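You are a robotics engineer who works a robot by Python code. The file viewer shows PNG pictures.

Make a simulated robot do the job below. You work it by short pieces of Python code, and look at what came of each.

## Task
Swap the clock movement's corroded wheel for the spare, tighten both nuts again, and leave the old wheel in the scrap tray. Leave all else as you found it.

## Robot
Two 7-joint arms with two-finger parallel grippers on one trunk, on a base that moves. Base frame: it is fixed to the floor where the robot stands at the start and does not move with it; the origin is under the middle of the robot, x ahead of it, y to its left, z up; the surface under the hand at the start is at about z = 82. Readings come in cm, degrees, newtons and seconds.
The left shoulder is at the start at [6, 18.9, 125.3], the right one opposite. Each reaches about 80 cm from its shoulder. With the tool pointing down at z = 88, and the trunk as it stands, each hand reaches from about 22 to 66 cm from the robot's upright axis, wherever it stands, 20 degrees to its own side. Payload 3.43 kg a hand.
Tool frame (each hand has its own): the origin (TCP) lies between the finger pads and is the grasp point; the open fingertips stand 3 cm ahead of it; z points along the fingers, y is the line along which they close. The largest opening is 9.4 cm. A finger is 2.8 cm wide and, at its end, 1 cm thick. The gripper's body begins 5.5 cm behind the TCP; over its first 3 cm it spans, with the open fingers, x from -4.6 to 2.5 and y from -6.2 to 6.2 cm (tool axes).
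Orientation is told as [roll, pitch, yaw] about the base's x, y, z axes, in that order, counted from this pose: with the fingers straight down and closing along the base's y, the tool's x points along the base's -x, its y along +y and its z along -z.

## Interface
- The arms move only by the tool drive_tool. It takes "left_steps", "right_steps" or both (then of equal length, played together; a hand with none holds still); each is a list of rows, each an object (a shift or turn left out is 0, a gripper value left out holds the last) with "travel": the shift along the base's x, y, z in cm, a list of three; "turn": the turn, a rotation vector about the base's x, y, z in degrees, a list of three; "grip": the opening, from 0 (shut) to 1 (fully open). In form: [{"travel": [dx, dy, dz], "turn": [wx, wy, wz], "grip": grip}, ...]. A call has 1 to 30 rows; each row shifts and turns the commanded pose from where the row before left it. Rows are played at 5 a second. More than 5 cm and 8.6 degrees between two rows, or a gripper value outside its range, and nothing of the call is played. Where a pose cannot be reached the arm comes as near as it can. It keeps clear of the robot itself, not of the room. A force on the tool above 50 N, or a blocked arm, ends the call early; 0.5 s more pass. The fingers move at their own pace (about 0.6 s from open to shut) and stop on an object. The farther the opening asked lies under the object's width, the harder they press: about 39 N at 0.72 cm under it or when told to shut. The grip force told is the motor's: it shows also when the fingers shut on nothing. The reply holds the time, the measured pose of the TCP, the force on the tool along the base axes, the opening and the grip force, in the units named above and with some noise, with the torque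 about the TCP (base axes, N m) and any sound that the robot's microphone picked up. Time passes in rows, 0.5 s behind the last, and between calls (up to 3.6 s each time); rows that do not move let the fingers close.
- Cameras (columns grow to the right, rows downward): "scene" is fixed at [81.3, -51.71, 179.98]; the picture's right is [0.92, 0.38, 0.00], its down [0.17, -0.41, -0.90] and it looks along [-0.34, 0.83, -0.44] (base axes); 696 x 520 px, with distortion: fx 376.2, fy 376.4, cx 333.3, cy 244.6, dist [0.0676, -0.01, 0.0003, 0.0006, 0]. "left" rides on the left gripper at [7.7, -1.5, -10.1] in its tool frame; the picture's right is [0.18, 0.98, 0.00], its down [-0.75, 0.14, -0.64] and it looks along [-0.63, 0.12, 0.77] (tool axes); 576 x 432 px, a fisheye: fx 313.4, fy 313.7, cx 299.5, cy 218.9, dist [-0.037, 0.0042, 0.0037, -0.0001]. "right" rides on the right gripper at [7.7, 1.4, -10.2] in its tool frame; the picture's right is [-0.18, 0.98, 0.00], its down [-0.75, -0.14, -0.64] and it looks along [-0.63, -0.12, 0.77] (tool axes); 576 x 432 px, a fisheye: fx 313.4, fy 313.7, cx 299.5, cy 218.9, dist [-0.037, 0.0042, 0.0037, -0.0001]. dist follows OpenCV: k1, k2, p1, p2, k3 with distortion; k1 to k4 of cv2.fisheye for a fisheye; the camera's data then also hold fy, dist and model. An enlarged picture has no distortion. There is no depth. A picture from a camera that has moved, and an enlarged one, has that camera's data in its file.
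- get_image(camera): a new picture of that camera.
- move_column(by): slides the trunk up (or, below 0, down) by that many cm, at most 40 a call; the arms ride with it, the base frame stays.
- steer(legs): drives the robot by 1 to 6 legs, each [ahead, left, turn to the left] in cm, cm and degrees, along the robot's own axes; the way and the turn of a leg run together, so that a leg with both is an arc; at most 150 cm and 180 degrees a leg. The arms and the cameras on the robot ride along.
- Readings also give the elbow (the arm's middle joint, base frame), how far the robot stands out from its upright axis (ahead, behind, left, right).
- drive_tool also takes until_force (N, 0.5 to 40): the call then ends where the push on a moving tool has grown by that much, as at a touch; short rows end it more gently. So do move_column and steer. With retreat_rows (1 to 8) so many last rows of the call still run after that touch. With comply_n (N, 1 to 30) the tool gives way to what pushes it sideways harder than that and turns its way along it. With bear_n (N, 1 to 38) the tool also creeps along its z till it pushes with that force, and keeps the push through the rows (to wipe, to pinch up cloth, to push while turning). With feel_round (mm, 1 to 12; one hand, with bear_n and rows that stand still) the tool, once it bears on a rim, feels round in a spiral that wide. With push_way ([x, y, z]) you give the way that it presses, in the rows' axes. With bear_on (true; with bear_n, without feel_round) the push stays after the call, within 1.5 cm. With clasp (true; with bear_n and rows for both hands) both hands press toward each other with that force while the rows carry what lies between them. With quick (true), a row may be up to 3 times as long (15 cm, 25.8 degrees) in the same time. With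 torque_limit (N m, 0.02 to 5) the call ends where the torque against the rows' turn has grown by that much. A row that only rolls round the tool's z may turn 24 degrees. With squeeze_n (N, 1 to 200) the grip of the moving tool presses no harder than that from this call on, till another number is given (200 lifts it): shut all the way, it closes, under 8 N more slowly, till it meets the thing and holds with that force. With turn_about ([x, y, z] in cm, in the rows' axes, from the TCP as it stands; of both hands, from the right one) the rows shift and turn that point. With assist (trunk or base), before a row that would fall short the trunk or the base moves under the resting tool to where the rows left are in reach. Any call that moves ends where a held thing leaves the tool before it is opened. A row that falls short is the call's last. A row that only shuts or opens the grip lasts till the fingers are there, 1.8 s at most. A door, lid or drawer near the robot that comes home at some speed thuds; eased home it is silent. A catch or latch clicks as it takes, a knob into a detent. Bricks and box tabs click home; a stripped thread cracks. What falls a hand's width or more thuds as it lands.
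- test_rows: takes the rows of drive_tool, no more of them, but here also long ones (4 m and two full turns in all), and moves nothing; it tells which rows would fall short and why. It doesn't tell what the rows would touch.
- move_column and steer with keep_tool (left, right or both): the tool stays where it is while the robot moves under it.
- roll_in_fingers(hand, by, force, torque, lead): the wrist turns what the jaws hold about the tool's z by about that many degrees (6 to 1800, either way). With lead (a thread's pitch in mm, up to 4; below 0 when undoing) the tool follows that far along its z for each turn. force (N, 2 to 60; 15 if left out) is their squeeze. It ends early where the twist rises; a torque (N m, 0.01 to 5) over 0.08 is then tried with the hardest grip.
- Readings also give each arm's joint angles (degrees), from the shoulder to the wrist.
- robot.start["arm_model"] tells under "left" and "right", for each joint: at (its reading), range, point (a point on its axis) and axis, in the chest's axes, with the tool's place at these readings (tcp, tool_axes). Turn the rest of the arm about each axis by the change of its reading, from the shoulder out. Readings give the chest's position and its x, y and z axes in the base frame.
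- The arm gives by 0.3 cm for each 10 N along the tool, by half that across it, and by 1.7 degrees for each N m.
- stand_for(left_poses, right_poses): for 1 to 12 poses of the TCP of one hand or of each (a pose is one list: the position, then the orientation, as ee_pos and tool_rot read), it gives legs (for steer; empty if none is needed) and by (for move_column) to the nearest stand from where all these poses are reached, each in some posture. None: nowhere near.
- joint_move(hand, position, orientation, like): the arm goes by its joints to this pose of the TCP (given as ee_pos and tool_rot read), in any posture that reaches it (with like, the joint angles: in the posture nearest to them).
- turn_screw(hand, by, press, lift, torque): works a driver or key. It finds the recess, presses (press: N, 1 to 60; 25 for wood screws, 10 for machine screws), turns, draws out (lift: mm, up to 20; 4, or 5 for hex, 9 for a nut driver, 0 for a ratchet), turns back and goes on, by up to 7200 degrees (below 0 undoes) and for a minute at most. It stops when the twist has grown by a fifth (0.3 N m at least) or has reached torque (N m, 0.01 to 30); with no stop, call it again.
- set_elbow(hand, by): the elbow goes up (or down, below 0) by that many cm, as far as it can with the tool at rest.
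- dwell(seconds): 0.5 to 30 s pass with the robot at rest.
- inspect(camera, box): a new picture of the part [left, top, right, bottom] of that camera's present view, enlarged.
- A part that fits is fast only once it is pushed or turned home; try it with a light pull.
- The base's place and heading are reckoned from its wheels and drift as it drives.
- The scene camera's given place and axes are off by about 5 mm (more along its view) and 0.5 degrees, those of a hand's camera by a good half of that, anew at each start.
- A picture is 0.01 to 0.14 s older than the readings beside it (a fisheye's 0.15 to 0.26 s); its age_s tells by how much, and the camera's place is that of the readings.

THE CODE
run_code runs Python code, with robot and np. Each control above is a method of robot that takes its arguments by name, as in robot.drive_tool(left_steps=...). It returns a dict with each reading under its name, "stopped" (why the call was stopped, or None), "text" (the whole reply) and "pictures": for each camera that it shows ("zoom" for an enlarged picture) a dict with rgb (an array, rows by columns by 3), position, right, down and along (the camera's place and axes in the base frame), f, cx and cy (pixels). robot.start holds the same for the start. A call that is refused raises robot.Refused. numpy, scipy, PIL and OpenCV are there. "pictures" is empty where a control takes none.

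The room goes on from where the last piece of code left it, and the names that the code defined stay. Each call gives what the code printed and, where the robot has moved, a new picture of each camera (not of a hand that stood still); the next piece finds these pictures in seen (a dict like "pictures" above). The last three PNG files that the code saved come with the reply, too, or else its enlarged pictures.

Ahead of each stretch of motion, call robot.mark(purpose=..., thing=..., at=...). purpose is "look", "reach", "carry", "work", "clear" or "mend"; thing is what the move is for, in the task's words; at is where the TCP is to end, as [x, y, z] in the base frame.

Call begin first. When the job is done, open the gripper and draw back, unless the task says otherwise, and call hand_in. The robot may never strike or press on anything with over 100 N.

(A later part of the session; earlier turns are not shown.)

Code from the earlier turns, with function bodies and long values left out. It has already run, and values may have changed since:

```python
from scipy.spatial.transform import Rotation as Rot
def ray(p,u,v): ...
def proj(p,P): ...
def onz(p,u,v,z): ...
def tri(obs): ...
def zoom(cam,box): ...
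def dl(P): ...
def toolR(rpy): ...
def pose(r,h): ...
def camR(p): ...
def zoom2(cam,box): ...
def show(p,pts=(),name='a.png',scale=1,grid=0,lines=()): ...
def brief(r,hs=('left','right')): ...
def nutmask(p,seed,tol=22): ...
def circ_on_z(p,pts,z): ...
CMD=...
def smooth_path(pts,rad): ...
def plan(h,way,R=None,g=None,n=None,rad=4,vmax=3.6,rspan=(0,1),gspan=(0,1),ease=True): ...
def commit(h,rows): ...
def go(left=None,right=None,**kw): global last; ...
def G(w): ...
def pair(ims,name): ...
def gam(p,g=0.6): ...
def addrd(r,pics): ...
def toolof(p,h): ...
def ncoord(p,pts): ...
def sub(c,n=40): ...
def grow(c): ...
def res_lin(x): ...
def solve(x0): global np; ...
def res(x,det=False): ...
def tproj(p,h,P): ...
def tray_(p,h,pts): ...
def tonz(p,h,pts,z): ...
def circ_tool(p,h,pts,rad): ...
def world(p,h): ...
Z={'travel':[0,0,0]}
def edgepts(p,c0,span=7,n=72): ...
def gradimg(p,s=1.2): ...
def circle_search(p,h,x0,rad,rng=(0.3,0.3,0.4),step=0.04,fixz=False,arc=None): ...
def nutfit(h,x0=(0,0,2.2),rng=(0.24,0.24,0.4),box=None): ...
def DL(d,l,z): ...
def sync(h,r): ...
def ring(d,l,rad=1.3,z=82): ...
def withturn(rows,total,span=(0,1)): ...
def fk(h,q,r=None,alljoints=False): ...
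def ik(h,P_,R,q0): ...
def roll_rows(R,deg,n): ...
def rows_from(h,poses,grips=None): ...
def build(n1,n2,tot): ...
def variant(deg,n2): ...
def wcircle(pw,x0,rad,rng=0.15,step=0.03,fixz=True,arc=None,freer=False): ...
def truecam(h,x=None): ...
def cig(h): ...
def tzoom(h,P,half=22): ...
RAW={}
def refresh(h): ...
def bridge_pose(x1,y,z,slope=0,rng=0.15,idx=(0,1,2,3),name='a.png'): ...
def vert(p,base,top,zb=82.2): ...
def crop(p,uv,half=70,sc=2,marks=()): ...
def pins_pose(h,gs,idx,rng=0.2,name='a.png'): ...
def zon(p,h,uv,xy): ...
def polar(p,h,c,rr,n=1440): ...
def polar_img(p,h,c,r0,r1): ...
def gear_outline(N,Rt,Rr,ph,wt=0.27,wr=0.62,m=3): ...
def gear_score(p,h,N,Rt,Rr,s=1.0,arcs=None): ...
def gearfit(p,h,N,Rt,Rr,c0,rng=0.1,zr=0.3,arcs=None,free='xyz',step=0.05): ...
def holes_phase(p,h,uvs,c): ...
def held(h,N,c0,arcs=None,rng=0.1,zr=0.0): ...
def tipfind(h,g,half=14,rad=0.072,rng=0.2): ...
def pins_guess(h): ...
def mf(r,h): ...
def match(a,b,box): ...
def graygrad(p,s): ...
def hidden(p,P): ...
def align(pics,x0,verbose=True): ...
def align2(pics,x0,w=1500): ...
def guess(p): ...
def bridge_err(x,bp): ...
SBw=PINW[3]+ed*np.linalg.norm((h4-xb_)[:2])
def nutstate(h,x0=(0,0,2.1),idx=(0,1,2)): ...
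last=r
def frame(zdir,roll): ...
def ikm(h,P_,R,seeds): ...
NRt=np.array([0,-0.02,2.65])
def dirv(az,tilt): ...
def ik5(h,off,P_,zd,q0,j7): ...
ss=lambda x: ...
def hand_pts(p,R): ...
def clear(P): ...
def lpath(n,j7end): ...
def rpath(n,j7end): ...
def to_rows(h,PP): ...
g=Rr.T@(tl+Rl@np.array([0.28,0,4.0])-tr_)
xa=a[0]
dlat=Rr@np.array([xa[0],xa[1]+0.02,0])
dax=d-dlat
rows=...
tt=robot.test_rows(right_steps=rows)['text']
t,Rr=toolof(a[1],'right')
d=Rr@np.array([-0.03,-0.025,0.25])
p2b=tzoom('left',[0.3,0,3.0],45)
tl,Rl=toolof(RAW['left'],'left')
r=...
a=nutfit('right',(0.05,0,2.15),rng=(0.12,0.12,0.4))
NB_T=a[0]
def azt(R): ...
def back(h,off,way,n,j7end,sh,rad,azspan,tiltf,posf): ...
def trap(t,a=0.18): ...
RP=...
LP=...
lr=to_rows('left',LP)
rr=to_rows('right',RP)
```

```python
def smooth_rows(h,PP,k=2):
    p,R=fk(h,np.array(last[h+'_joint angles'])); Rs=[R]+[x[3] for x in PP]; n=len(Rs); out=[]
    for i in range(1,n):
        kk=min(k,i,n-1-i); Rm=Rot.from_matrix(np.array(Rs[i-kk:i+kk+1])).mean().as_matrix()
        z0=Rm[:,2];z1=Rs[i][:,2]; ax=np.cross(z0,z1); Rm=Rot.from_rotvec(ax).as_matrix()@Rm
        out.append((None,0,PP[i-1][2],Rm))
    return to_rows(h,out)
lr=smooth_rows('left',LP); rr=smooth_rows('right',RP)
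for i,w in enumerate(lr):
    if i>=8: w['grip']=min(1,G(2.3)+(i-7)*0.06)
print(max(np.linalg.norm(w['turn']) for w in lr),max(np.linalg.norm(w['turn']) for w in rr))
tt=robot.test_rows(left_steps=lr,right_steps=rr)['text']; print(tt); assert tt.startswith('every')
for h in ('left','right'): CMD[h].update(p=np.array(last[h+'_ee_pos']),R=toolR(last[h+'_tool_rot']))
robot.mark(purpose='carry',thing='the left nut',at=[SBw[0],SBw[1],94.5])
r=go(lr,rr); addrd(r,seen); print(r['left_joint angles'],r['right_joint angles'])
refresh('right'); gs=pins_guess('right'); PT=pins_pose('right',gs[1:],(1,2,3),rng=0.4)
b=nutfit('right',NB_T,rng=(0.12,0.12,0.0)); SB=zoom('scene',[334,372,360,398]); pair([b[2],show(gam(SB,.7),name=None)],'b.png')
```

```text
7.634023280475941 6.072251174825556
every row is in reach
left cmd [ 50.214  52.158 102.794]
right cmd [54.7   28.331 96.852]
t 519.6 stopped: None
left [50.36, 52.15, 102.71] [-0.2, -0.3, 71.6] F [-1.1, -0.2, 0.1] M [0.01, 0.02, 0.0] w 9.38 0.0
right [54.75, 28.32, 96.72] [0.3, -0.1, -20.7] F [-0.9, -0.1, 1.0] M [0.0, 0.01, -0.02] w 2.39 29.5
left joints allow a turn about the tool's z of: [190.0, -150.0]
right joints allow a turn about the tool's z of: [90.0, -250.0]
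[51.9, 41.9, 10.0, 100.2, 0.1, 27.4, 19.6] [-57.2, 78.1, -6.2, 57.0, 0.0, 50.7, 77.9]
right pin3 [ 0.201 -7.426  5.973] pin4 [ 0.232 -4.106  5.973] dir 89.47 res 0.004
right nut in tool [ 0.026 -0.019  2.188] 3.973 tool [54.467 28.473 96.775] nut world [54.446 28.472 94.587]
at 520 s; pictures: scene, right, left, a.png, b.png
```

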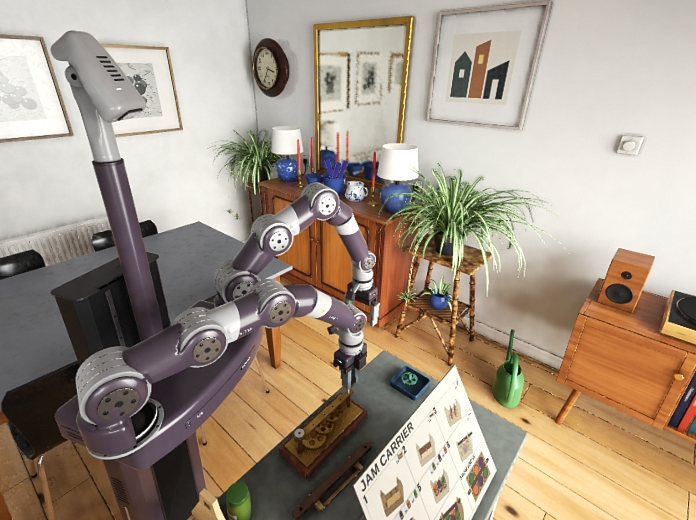

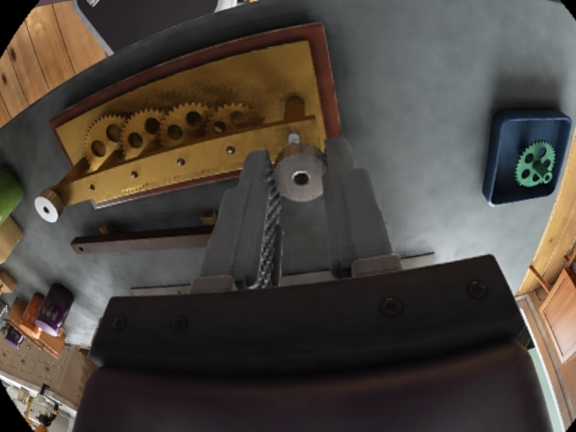

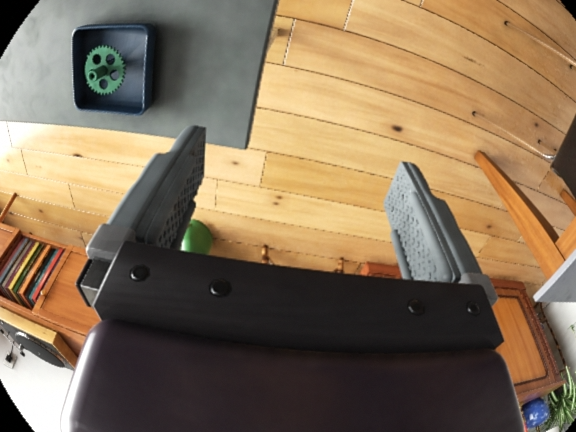

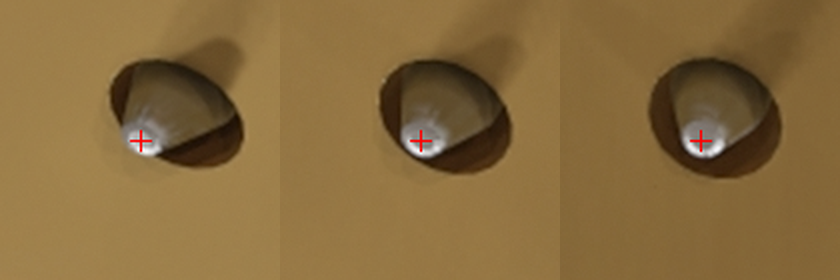

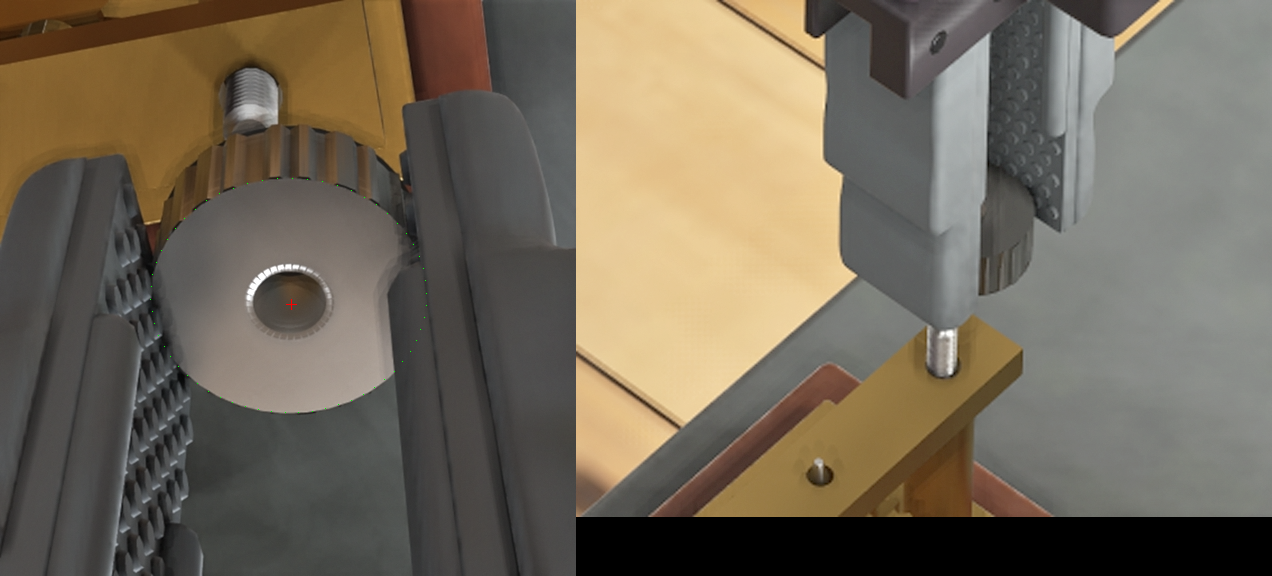

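```python
def studB(PT):
    e=PT[3]-PT[0]; e/=np.linalg.norm(e); return PT[3]+e*3.68+[0,0,-0.92]
col=np.array([0.045,-0.015,3.55]); t,R=toolof(RAW['right'],'right'); d=R@(studB(PT)-col); print(d)
r=go(right=[{'travel':[d[0]*0.65,d[1]*0.65,-0.5]},{'travel':[d[0]*0.35,d[1]*0.35,-0.45]},{'travel':[0,0,-0.2]}]); addrd(r,seen)
refresh('right'); gs=PT-R.T@np.array([d[0],d[1],-1.15]); PT=pins_pose('right',gs[1:],(1,2,3),rng=0.3)
t,R=toolof(RAW['right'],'right'); d=R@(studB(PT)-col); print('to go',d)
p=tzoom('right',[0,0,2.2],57); SB=zoom('scene',[334,372,360,398]); pair([show(gam(p,.8),name=None),show(gam(SB,.7),name=None)],'b.png')
```

```text
[-0.345 -0.3   -1.506]
right cmd [54.355 28.03  95.702]
t 520.6 stopped: None
right [54.33, 27.88, 95.67] [0.3, -0.1, -20.7] F [0.4, -0.1, -0.8] M [0.02, -0.01, -0.07] w 2.39 29.0
right joints allow a turn about the tool's z of: [90.0, -250.0]
right pin3 [ 0.038 -6.95   4.879] pin4 [ 0.07  -3.63   4.879] dir 89.45 res 0.01
to go [-0.033  0.084 -0.409]
at 521 s; pictures: scene, right, a.png, b.png
```

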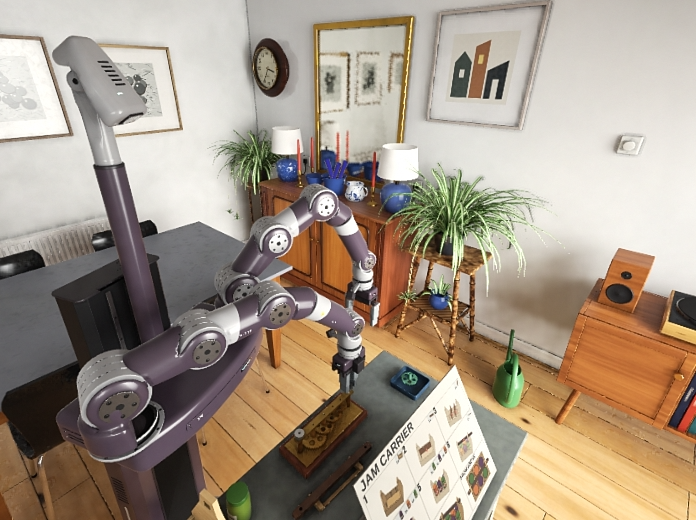

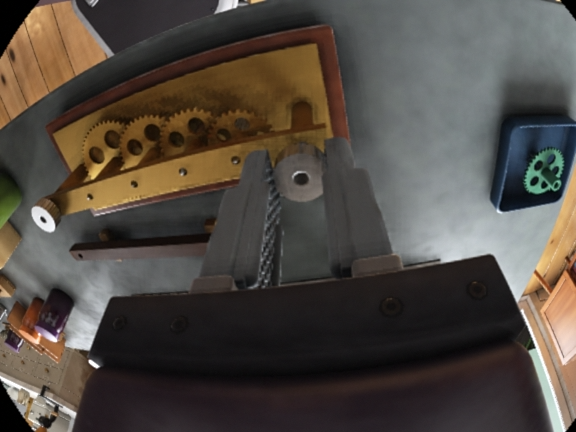

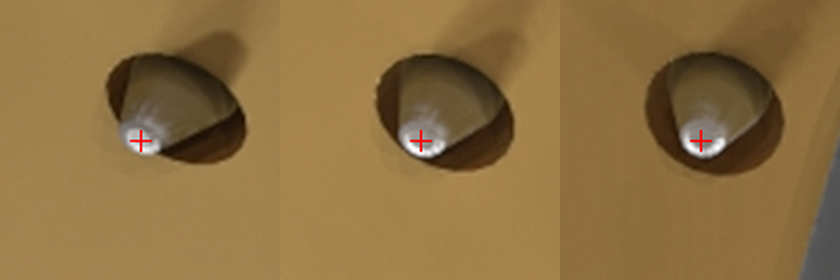

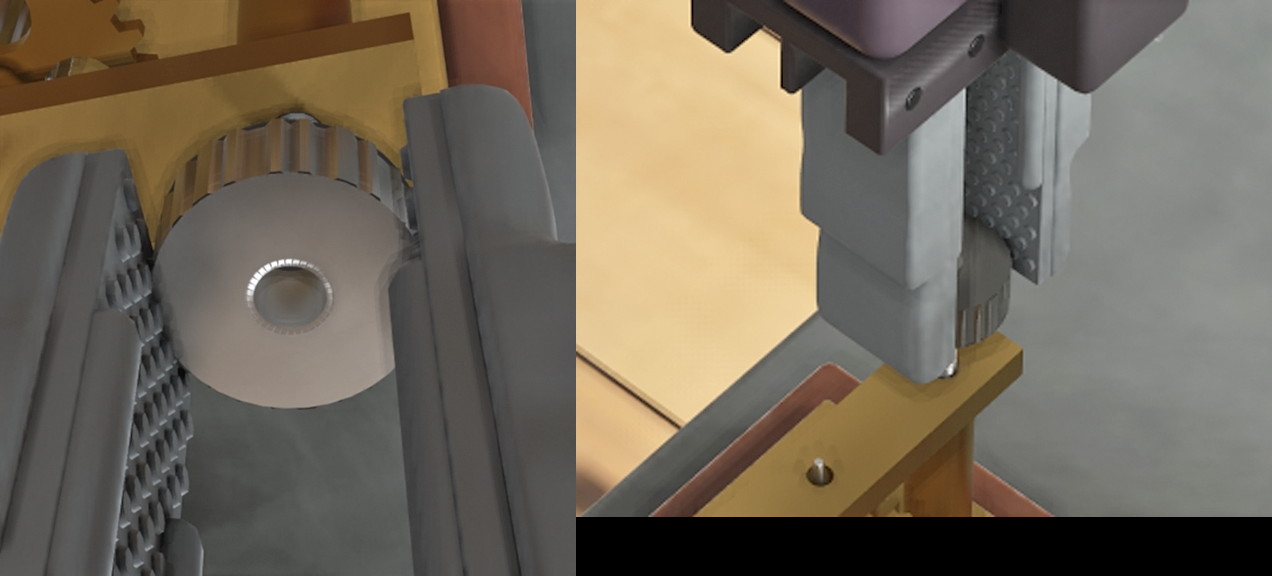

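```python
refresh('right')
zoom('right',[242,110,362,230])
zoom('scene',[322,355,372,405])
```

```text
at 521 s; pictures: 561_zoom.png, 562_zoom.png
```

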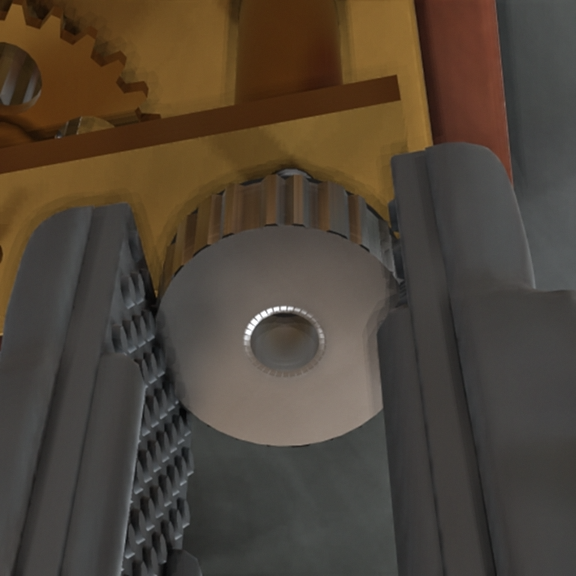

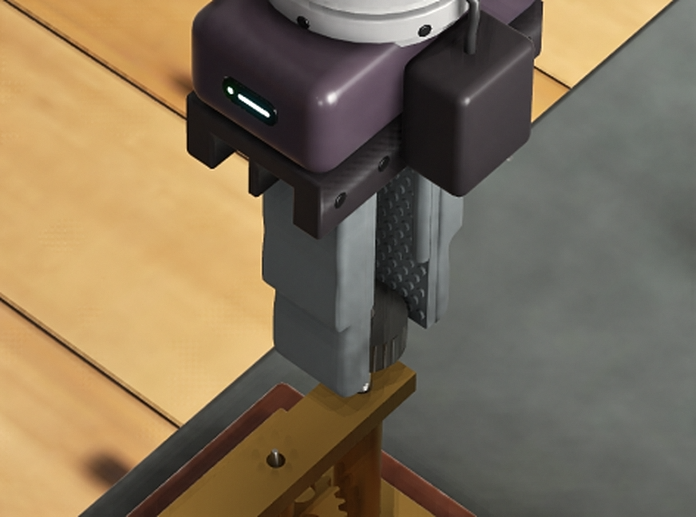

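```python
robot.mark(purpose='carry',thing='nut',at=[54.3,28.0,94.45])
rows=[{'travel':[-0.033,0.084,-0.15]}]+[{'travel':[0,0,-0.15]}]*8
r=go(right=rows,until_force=4)
print(r['stopped'])
```

```text
right cmd [54.32 28.07 94.48]
t 522.8 stopped: stopped in row 9 (right hand): the force on the tool changed by as much as was asked; the commanded pose now lies on the row's line, as far along as the tool got
right [54.32, 28.07, 94.48] [0.3, 0.0, -20.7] F [-1.7, 0.4, -0.2] M [0.0, 0.0, -0.04] w 2.39 29.1
right joints allow a turn about the tool's z of: [90.0, -250.0]
stopped in row 9 (right hand): the force on the tool changed by as much as was asked; the commanded pose now lies on the row's line, as far along as the tool got
stopped in row 9 (right hand): the force on the tool changed by as much as was asked; the commanded pose now lies on the row's line, as far along as the tool got
at 523 s; pictures: scene, right
```

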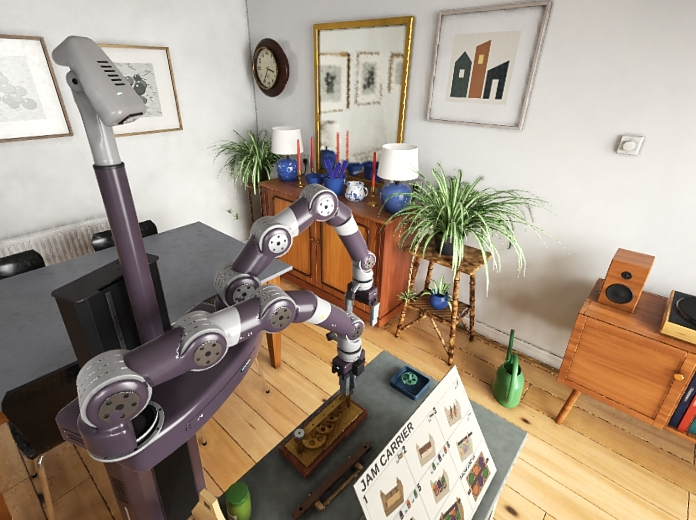

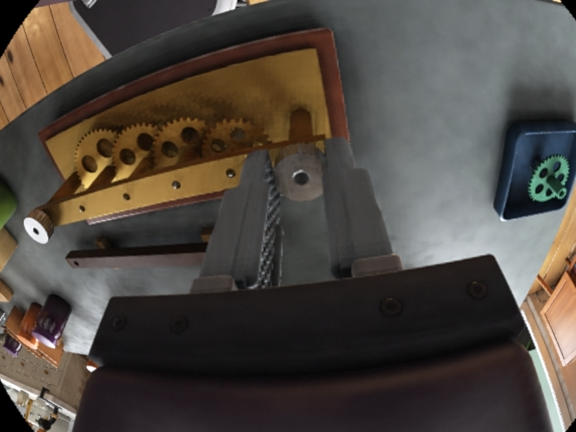

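```python
PTo=PT.copy()
PT=pins_pose('right',(PTo+[0,0,-1.19])[1:],(1,2,3),name='a.png')
b=nutstate('right'); print(b[0], 'pin-nut',PT[0,2]-b[0][2], 'stud',studB(PT))
b[2].save('b.png')
from PIL import Image
Image.fromarray(zoom('scene',[334,372,364,402])['rgb']).save('c.png')
```

```text
right pin3 [-0.073 -7.046  3.728] pin4 [-0.037 -3.726  3.728] dir 89.38 res 0.005
right nut in tool [ 0.05  -0.011  2.163] 3.429 tool [54.087 28.228 94.55 ] nut world [54.043 28.246 92.387]
[ 0.05  -0.011  2.163] pin-nut 1.56504075457212 stud [ 0.003 -0.046  2.808]
at 523 s; pictures: a.png, b.png, c.png
```

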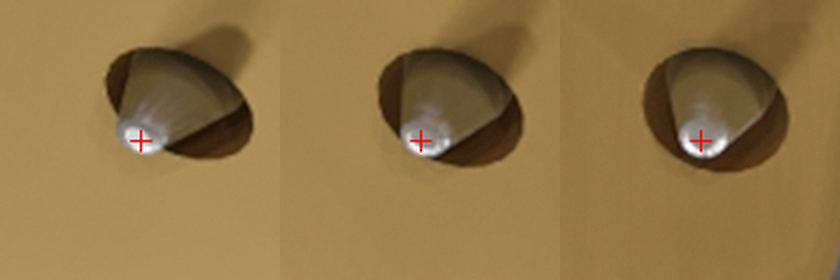

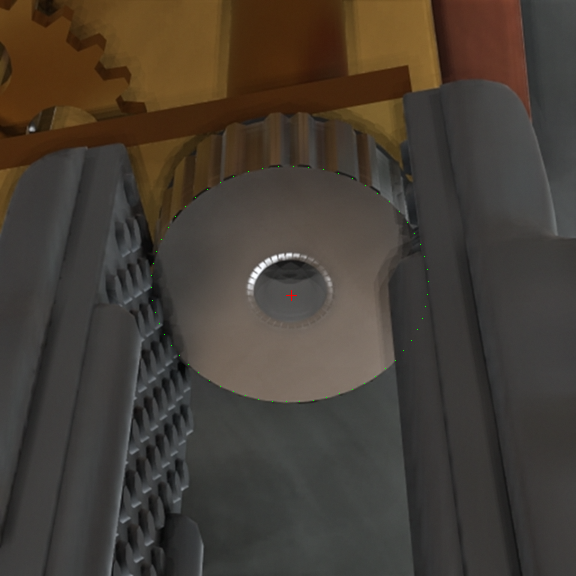

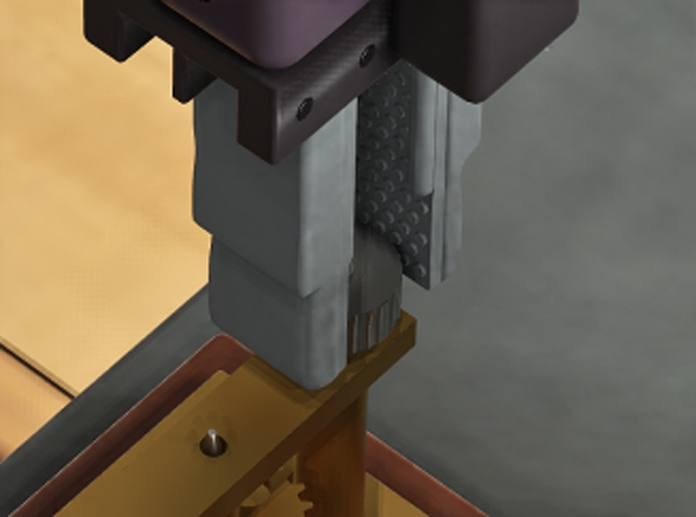

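```python
robot.mark(purpose='work',thing='nut',at=[54.26,28.09,94.38])
Rr=CMD['right']['R']
dv=Rr@np.array([0.07,-0.01,0.0])+[0,0,-0.1]
r=go(right=[{'travel':[0,0,0],'grip':G(3.2)},{'travel':[float(x) for x in dv]},Z],squeeze_n=200)
refresh('right')
PT=pins_pose('right',(PT+[-0.07,0.01,-0.1])[1:],(1,2,3),name='a.png')
b=nutstate('right'); print(b[0], 'pin-nut',PT[0,2]-b[0][2], 'stud',studB(PT))
b[2].save('b.png')
Image.fromarray(zoom('scene',[334,372,364,402])['rgb']).save('c.png')
```

```text
right cmd [54.251 28.085 94.38 ]
t 523.7 stopped: None
right [54.32, 28.09, 94.45] [0.2, 0.0, -20.7] F [0.0, -0.3, 0.0] M [0.0, -0.02, -0.04] w 3.21 0.1
right joints allow a turn about the tool's z of: [90.0, -250.0]
right pin3 [-0.036 -7.058  3.748] pin4 [-0.004 -3.738  3.748] dir 89.43 res 0.006
right nut in tool [ 0.1   -0.014  2.148] 4.32 tool [54.086 28.255 94.518] nut world [53.992 28.286 92.37 ]
[ 0.1   -0.014  2.148] pin-nut 1.5999689639926618 stud [ 0.033 -0.058  2.828]
at 524 s; pictures: scene, right, a.png, b.png, c.png
```

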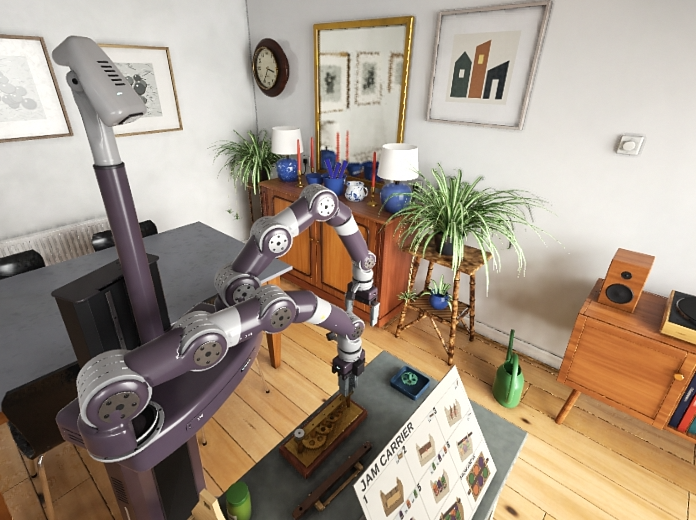

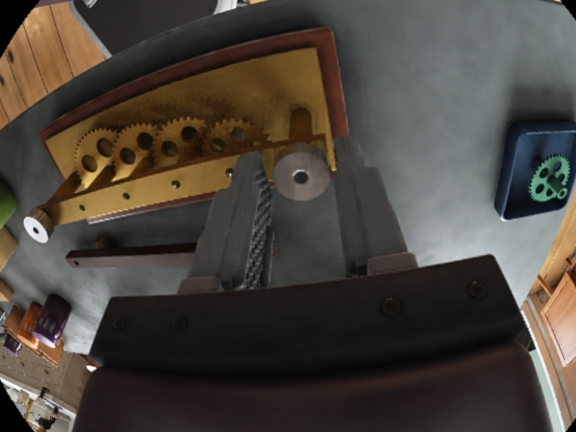

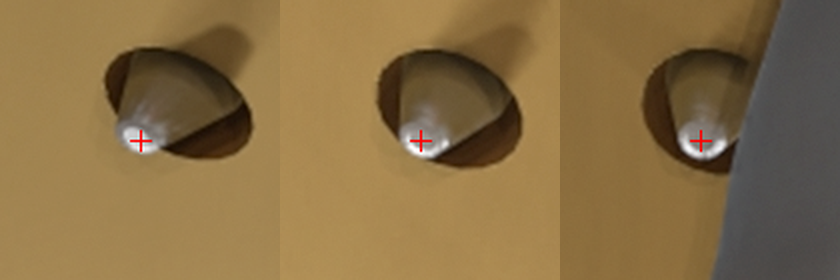

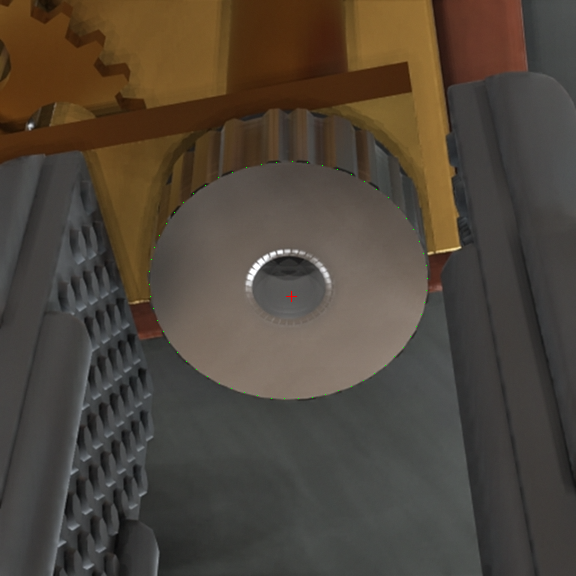

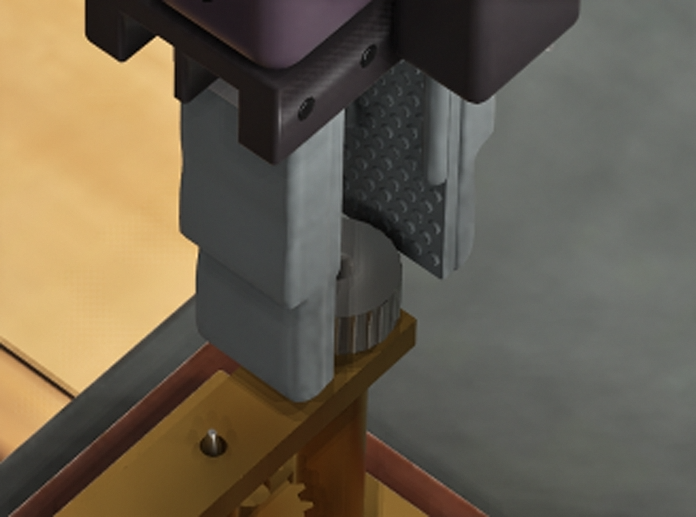

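```python
dv=Rr@np.array([0.08,-0.01,0.0])+[0,0,-0.03]
r=go(right=[{'travel':[float(x) for x in dv]}])
r=robot.roll_in_fingers(hand='right',by=1800,force=15,torque=0.4,lead=1.0); last=r
print(r['text'])
h='right'; CMD[h].update(p=np.array(r[h+'_ee_pos'],float),R=toolR(r[h+'_tool_rot']),g=r[h+'_gripper_width']/9.4)
refresh('right')
b=nutstate('right'); b[2].save('b.png')
Image.fromarray(zoom('scene',[334,372,364,402])['rgb']).save('c.png')
```

```text
right cmd [54.173 28.104 94.35 ]
t 524.1 stopped: None
right [54.2, 28.1, 94.42] [0.2, 0.0, -20.7] F [-0.2, -0.7, -0.2] M [0.0, -0.02, 0.02] w 3.21 0.1
right joints allow a turn about the tool's z of: [90.0, -250.0]
clock: 589.4
left_ee_pos: [50.18, 52.07, 102.65]
left_tool_rot: [-0.2, -0.4, 71.8]
left_ft_force: [0.7, -0.1, 0.8]
left_mean force: [-0.14, 0.08, -0.16]
left_moment: [0.01, 0.0, -0.02]
left_gripper_width: 9.38
left_gripper_force: 0.0
left_joint angles: [51.9, 40.9, 9.9, 100.3, 0.1, 28.5, 19.8]
left_elbow: [40.13, 39.1, 145.18]
right_ee_pos: [54.29, 28.01, 94.05]
right_tool_rot: [-0.2, -0.5, -90.9]
right_ft_force: [-0.4, 0.0, -0.1]
right_mean force: [-0.06, -1.01, -0.83]
right_moment: [0.03, 0.01, 0.03]
right_gripper_width: 3.83
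right_gripper_force: 0.0
right_joint angles: [-57.3, 73.8, 10.6, 43.4, 0.0, 52.5, 148.2]
right_elbow: [41.94, 8.09, 128.84]
trunk travel left (down, up): [-83.3, 15.7]
robot x, y, heading: [18.73, 0.28, -0.1]
stands out: [40.9, 23.0, 56.9, 27.6]
chest position: [19.01, 0.89, 126.11]
chest axes: [[1.0, -0.0001, -0.0013], [0.0001, 1.0, -0.0025], [0.0013, 0.0025, 1.0]]
fingers rolled: 1150.0
strokes: 7
right nut in tool [ 0.045 -0.018  2.054] 4.641 tool [54.204 28.172 94.126] nut world [54.172 28.202 92.071]
at 589 s; pictures: scene, right, b.png, c.png
```

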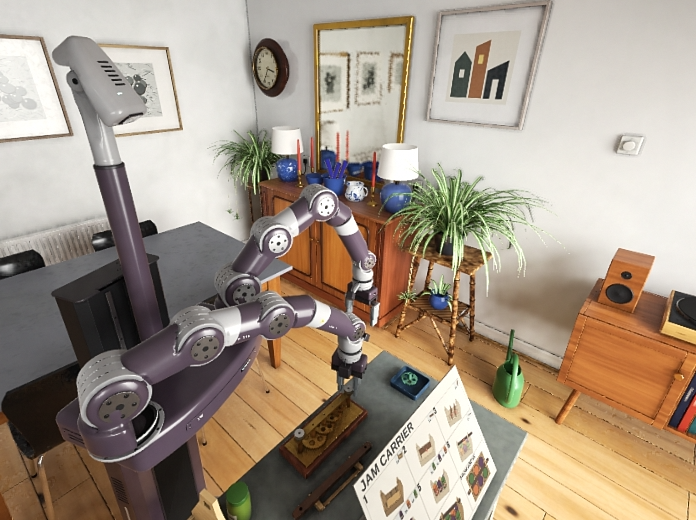

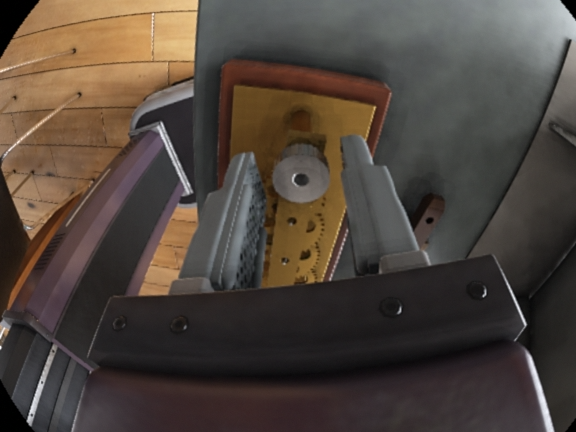

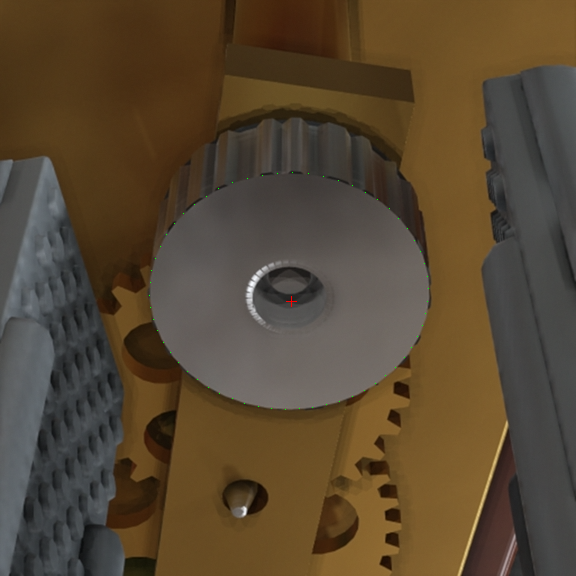

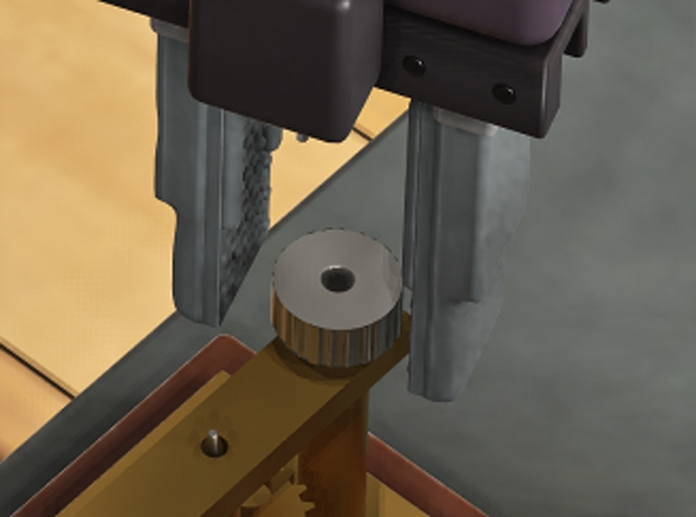

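```python
r=robot.roll_in_fingers(hand='right',by=1800,force=15,torque=0.4,lead=1.0); last=r
print('\n'.join(l for l in r['text'].split('\n') if not l.startswith('left_')), r['stopped'])
h='right'; CMD[h].update(p=np.array(r[h+'_ee_pos'],float),R=toolR(r[h+'_tool_rot']),g=r[h+'_gripper_width']/9.4)
refresh('right')
b=nutstate('right'); b[2].save('b.png')
Image.fromarray(zoom('right',[282,158,322,198])['rgb']).save('a.png')
Image.fromarray(zoom('scene',[334,372,364,402])['rgb']).save('c.png')
```

```text
clock: 634.4
right_ee_pos: [54.42, 28.12, 93.92]
right_tool_rot: [-0.3, 0.1, -58.9]
right_ft_force: [-0.6, 0.8, 0.5]
right_mean force: [-0.02, -0.1, 0.14]
right_moment: [0.0, 0.0, -0.02]
right_gripper_width: 3.79
right_gripper_force: 0.0
right_joint angles: [-57.2, 73.5, 11.5, 43.2, 0.3, 51.9, 115.9]
right_elbow: [41.59, 7.98, 128.63]
trunk travel left (down, up): [-83.3, 15.7]
robot x, y, heading: [18.73, 0.28, -0.1]
stands out: [41.1, 23.0, 56.9, 27.7]
chest position: [19.0, 0.89, 126.11]
chest axes: [[1.0, -0.0001, -0.0012], [0.0001, 1.0, -0.0025], [0.0012, 0.0025, 1.0]]
fingers rolled: 501.0
strokes: 5
stopped: the twist at the wrist rose to the torque asked for the twist at the wrist rose to the torque asked for
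right nut in tool [0.077 0.029 1.918] 4.517 tool [54.222 28.311 93.872] nut world [54.199 28.389 91.954]
at 634 s; pictures: scene, right, b.png, a.png, c.png
```

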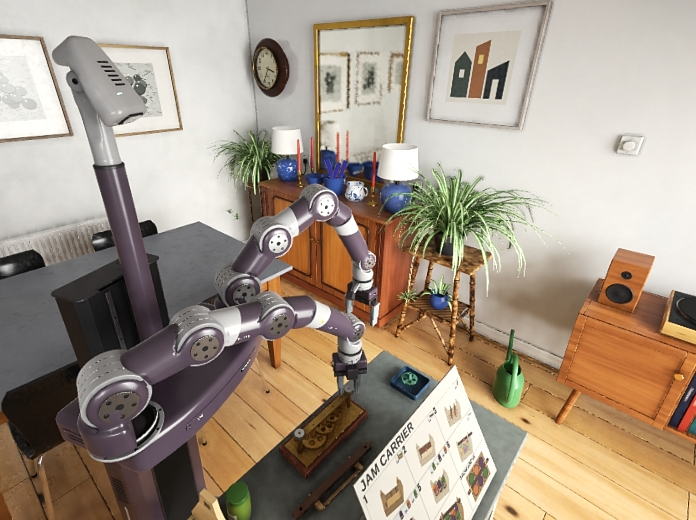

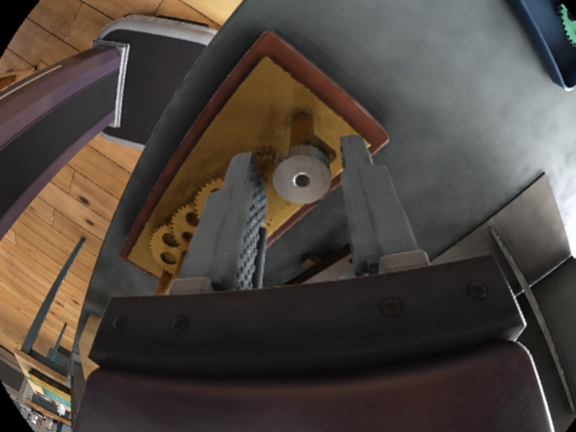

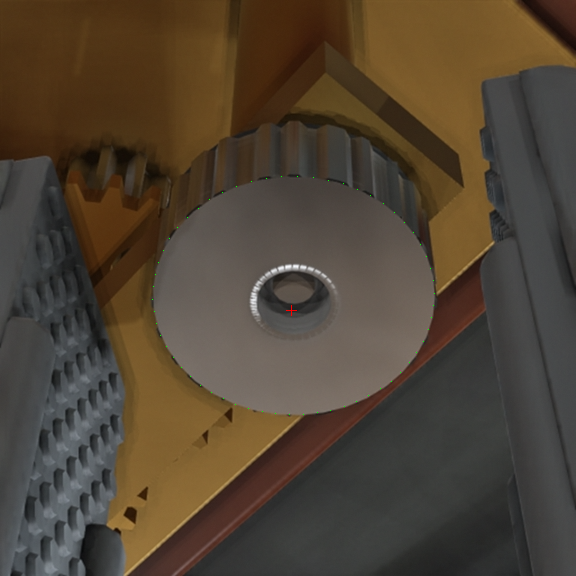

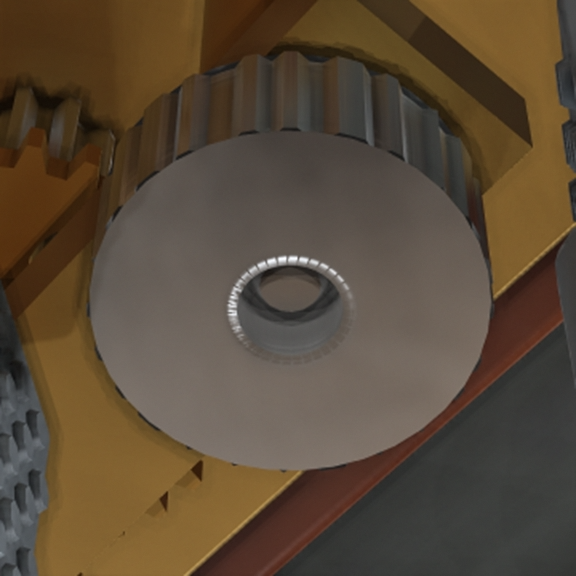

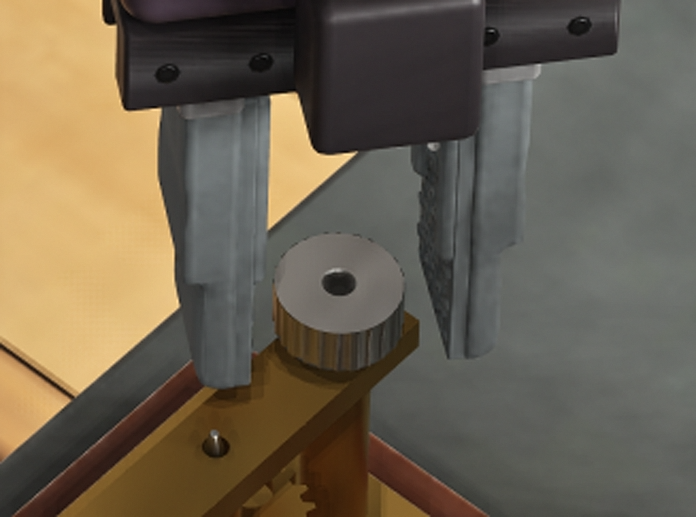

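```python
rows=plan('right',[np.array([54.2,27.7,99.5]),np.array([48.5,4.0,106.0])],g=1.0,rad=3,gspan=(0.3,0.8))
t=robot.test_rows(right_steps=rows); print(t['text'])
P=CMD['right']['p']+np.cumsum([r_['travel'] for r_ in rows],0)
for p_,r_ in zip(P,rows): print(p_.round(2), r_.get('grip'))
```

```text
every row is in reach
[54.4  28.08 94.48] None
[54.33 27.95 96.14] None
[54.09 27.18 98.77] None
[ 53.41  24.43 100.4 ] 0.4429787234042553
[ 52.66  21.29 101.26] 0.5424468085106382
[ 51.9   18.14 102.12] 0.6419148936170213
[ 51.15  15.   102.98] 0.7413829787234042
[ 50.39  11.86 103.85] 0.8408510638297872
[ 49.63   8.71 104.71] 0.9403191489361702
[ 49.     6.1  105.43] 1.0
[ 48.63   4.52 105.86] 1.0
[ 48.5   4.  106. ] 1.0
at 634 s; pictures: scene
```

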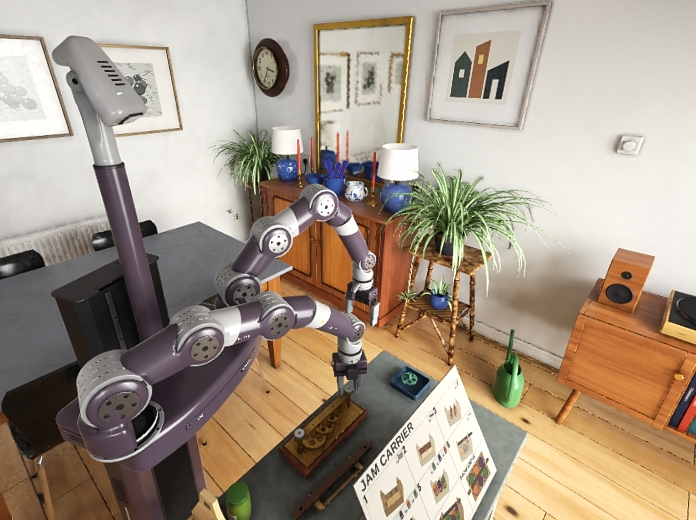

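```python
robot.mark(purpose='clear',thing='nut',at=[48.5,4.0,106.0])
r=go(right=rows)
Image.fromarray(zoom('scene',[275,385,375,485])['rgb']).save('a.png')
Image.fromarray(zoom('scene',[385,355,440,410])['rgb']).save('b.png')
Image.fromarray(zoom('scene',[285,385,360,460])['rgb']).save('c.png')
```

```text
right cmd [ 48.5   4.  106. ]
t 637.2 stopped: None
right [48.59, 3.85, 105.94] [-0.2, 0.2, -58.8] F [-0.3, -0.6, 0.0] M [0.0, 0.0, 0.01] w 9.4 0.0
right joints allow a turn about the tool's z of: [70.0, -270.0]
at 637 s; pictures: scene, right, a.png, b.png, c.png
```

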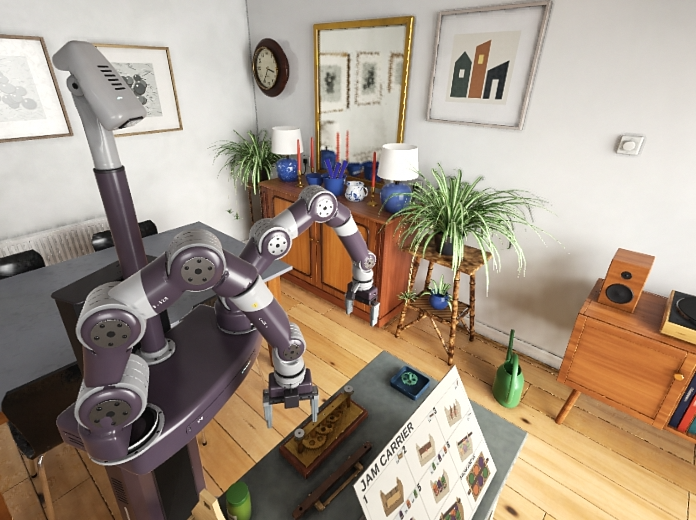

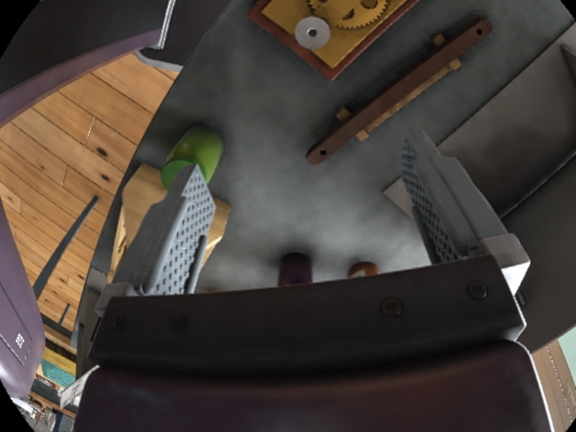

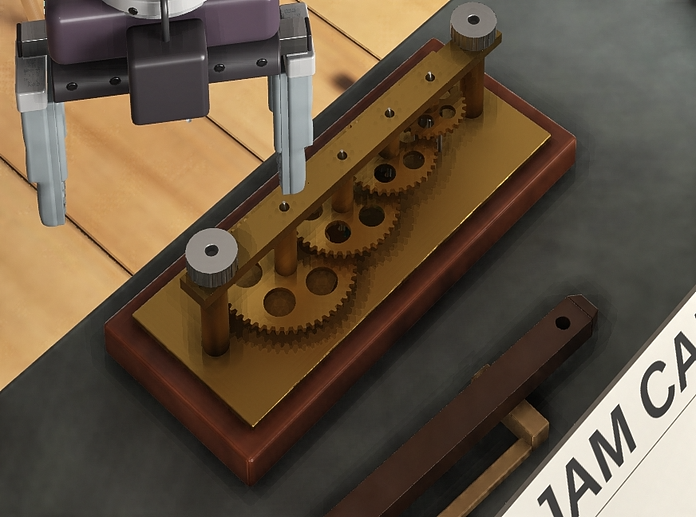

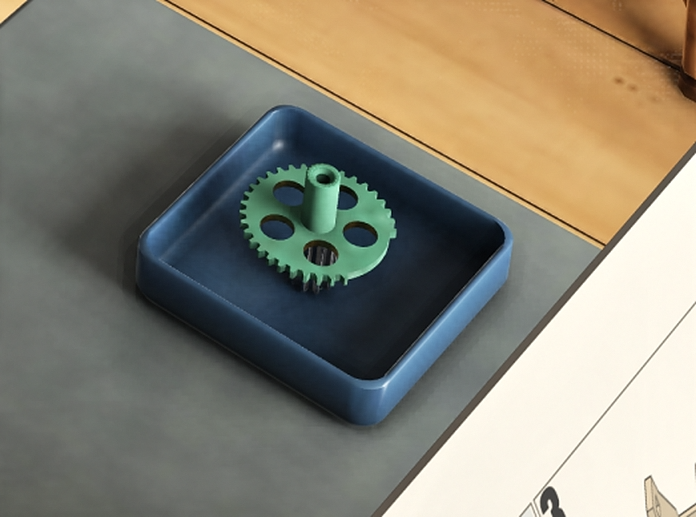

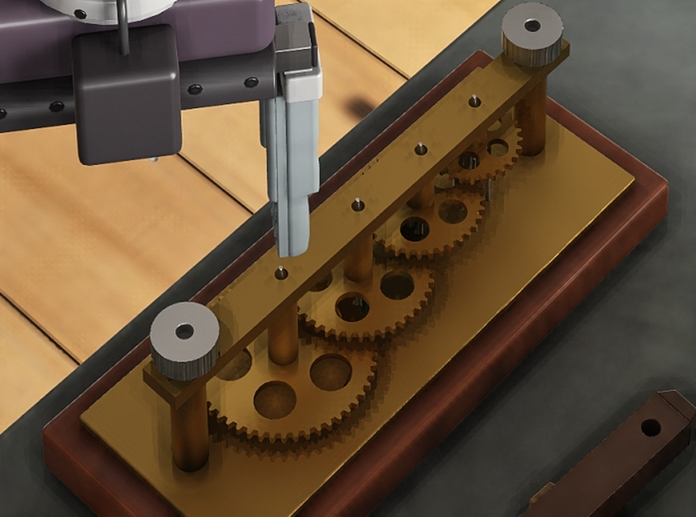

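```python
s0=robot.start['pictures']['scene']['rgb']; s1=robot.get_image(camera='scene')['pictures']['scene']['rgb']
box=(190,340,540,520)
A=Image.fromarray(s0).crop(box).resize((1050,540),Image.LANCZOS); B=Image.fromarray(s1).crop(box).resize((1050,540),Image.LANCZOS)
W=Image.new('RGB',(1050,1080)); W.paste(A,(0,0)); W.paste(B,(0,540)); W.save('a.png')
Image.fromarray(zoom('scene',[318,380,362,436])['rgb']).save('b.png')
```

```text
at 637 s; pictures: a.png, b.png
```

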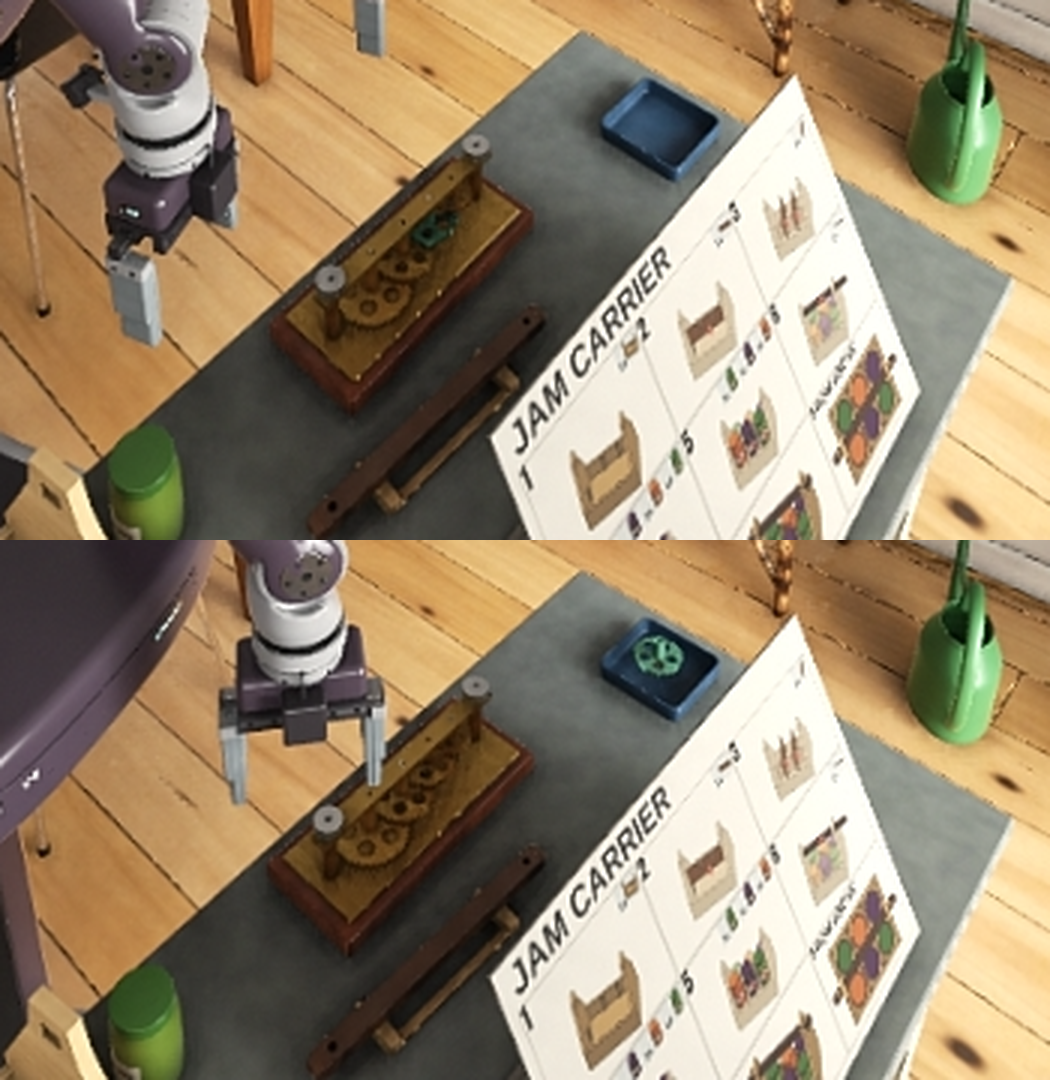

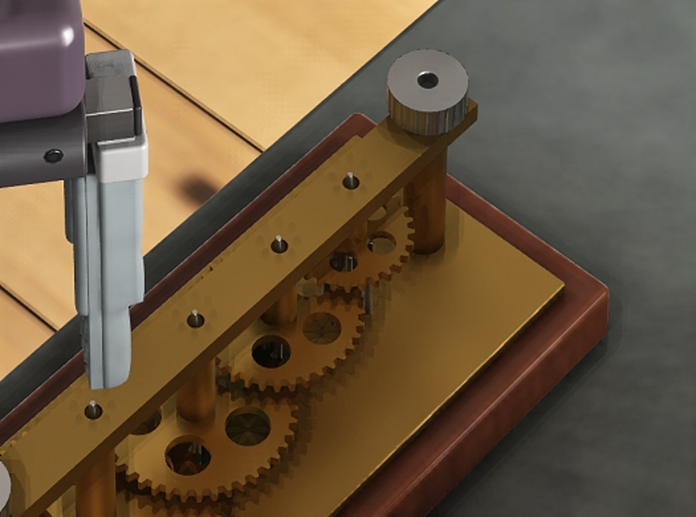

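Request:
hand_in()

```text
Handed in.
```

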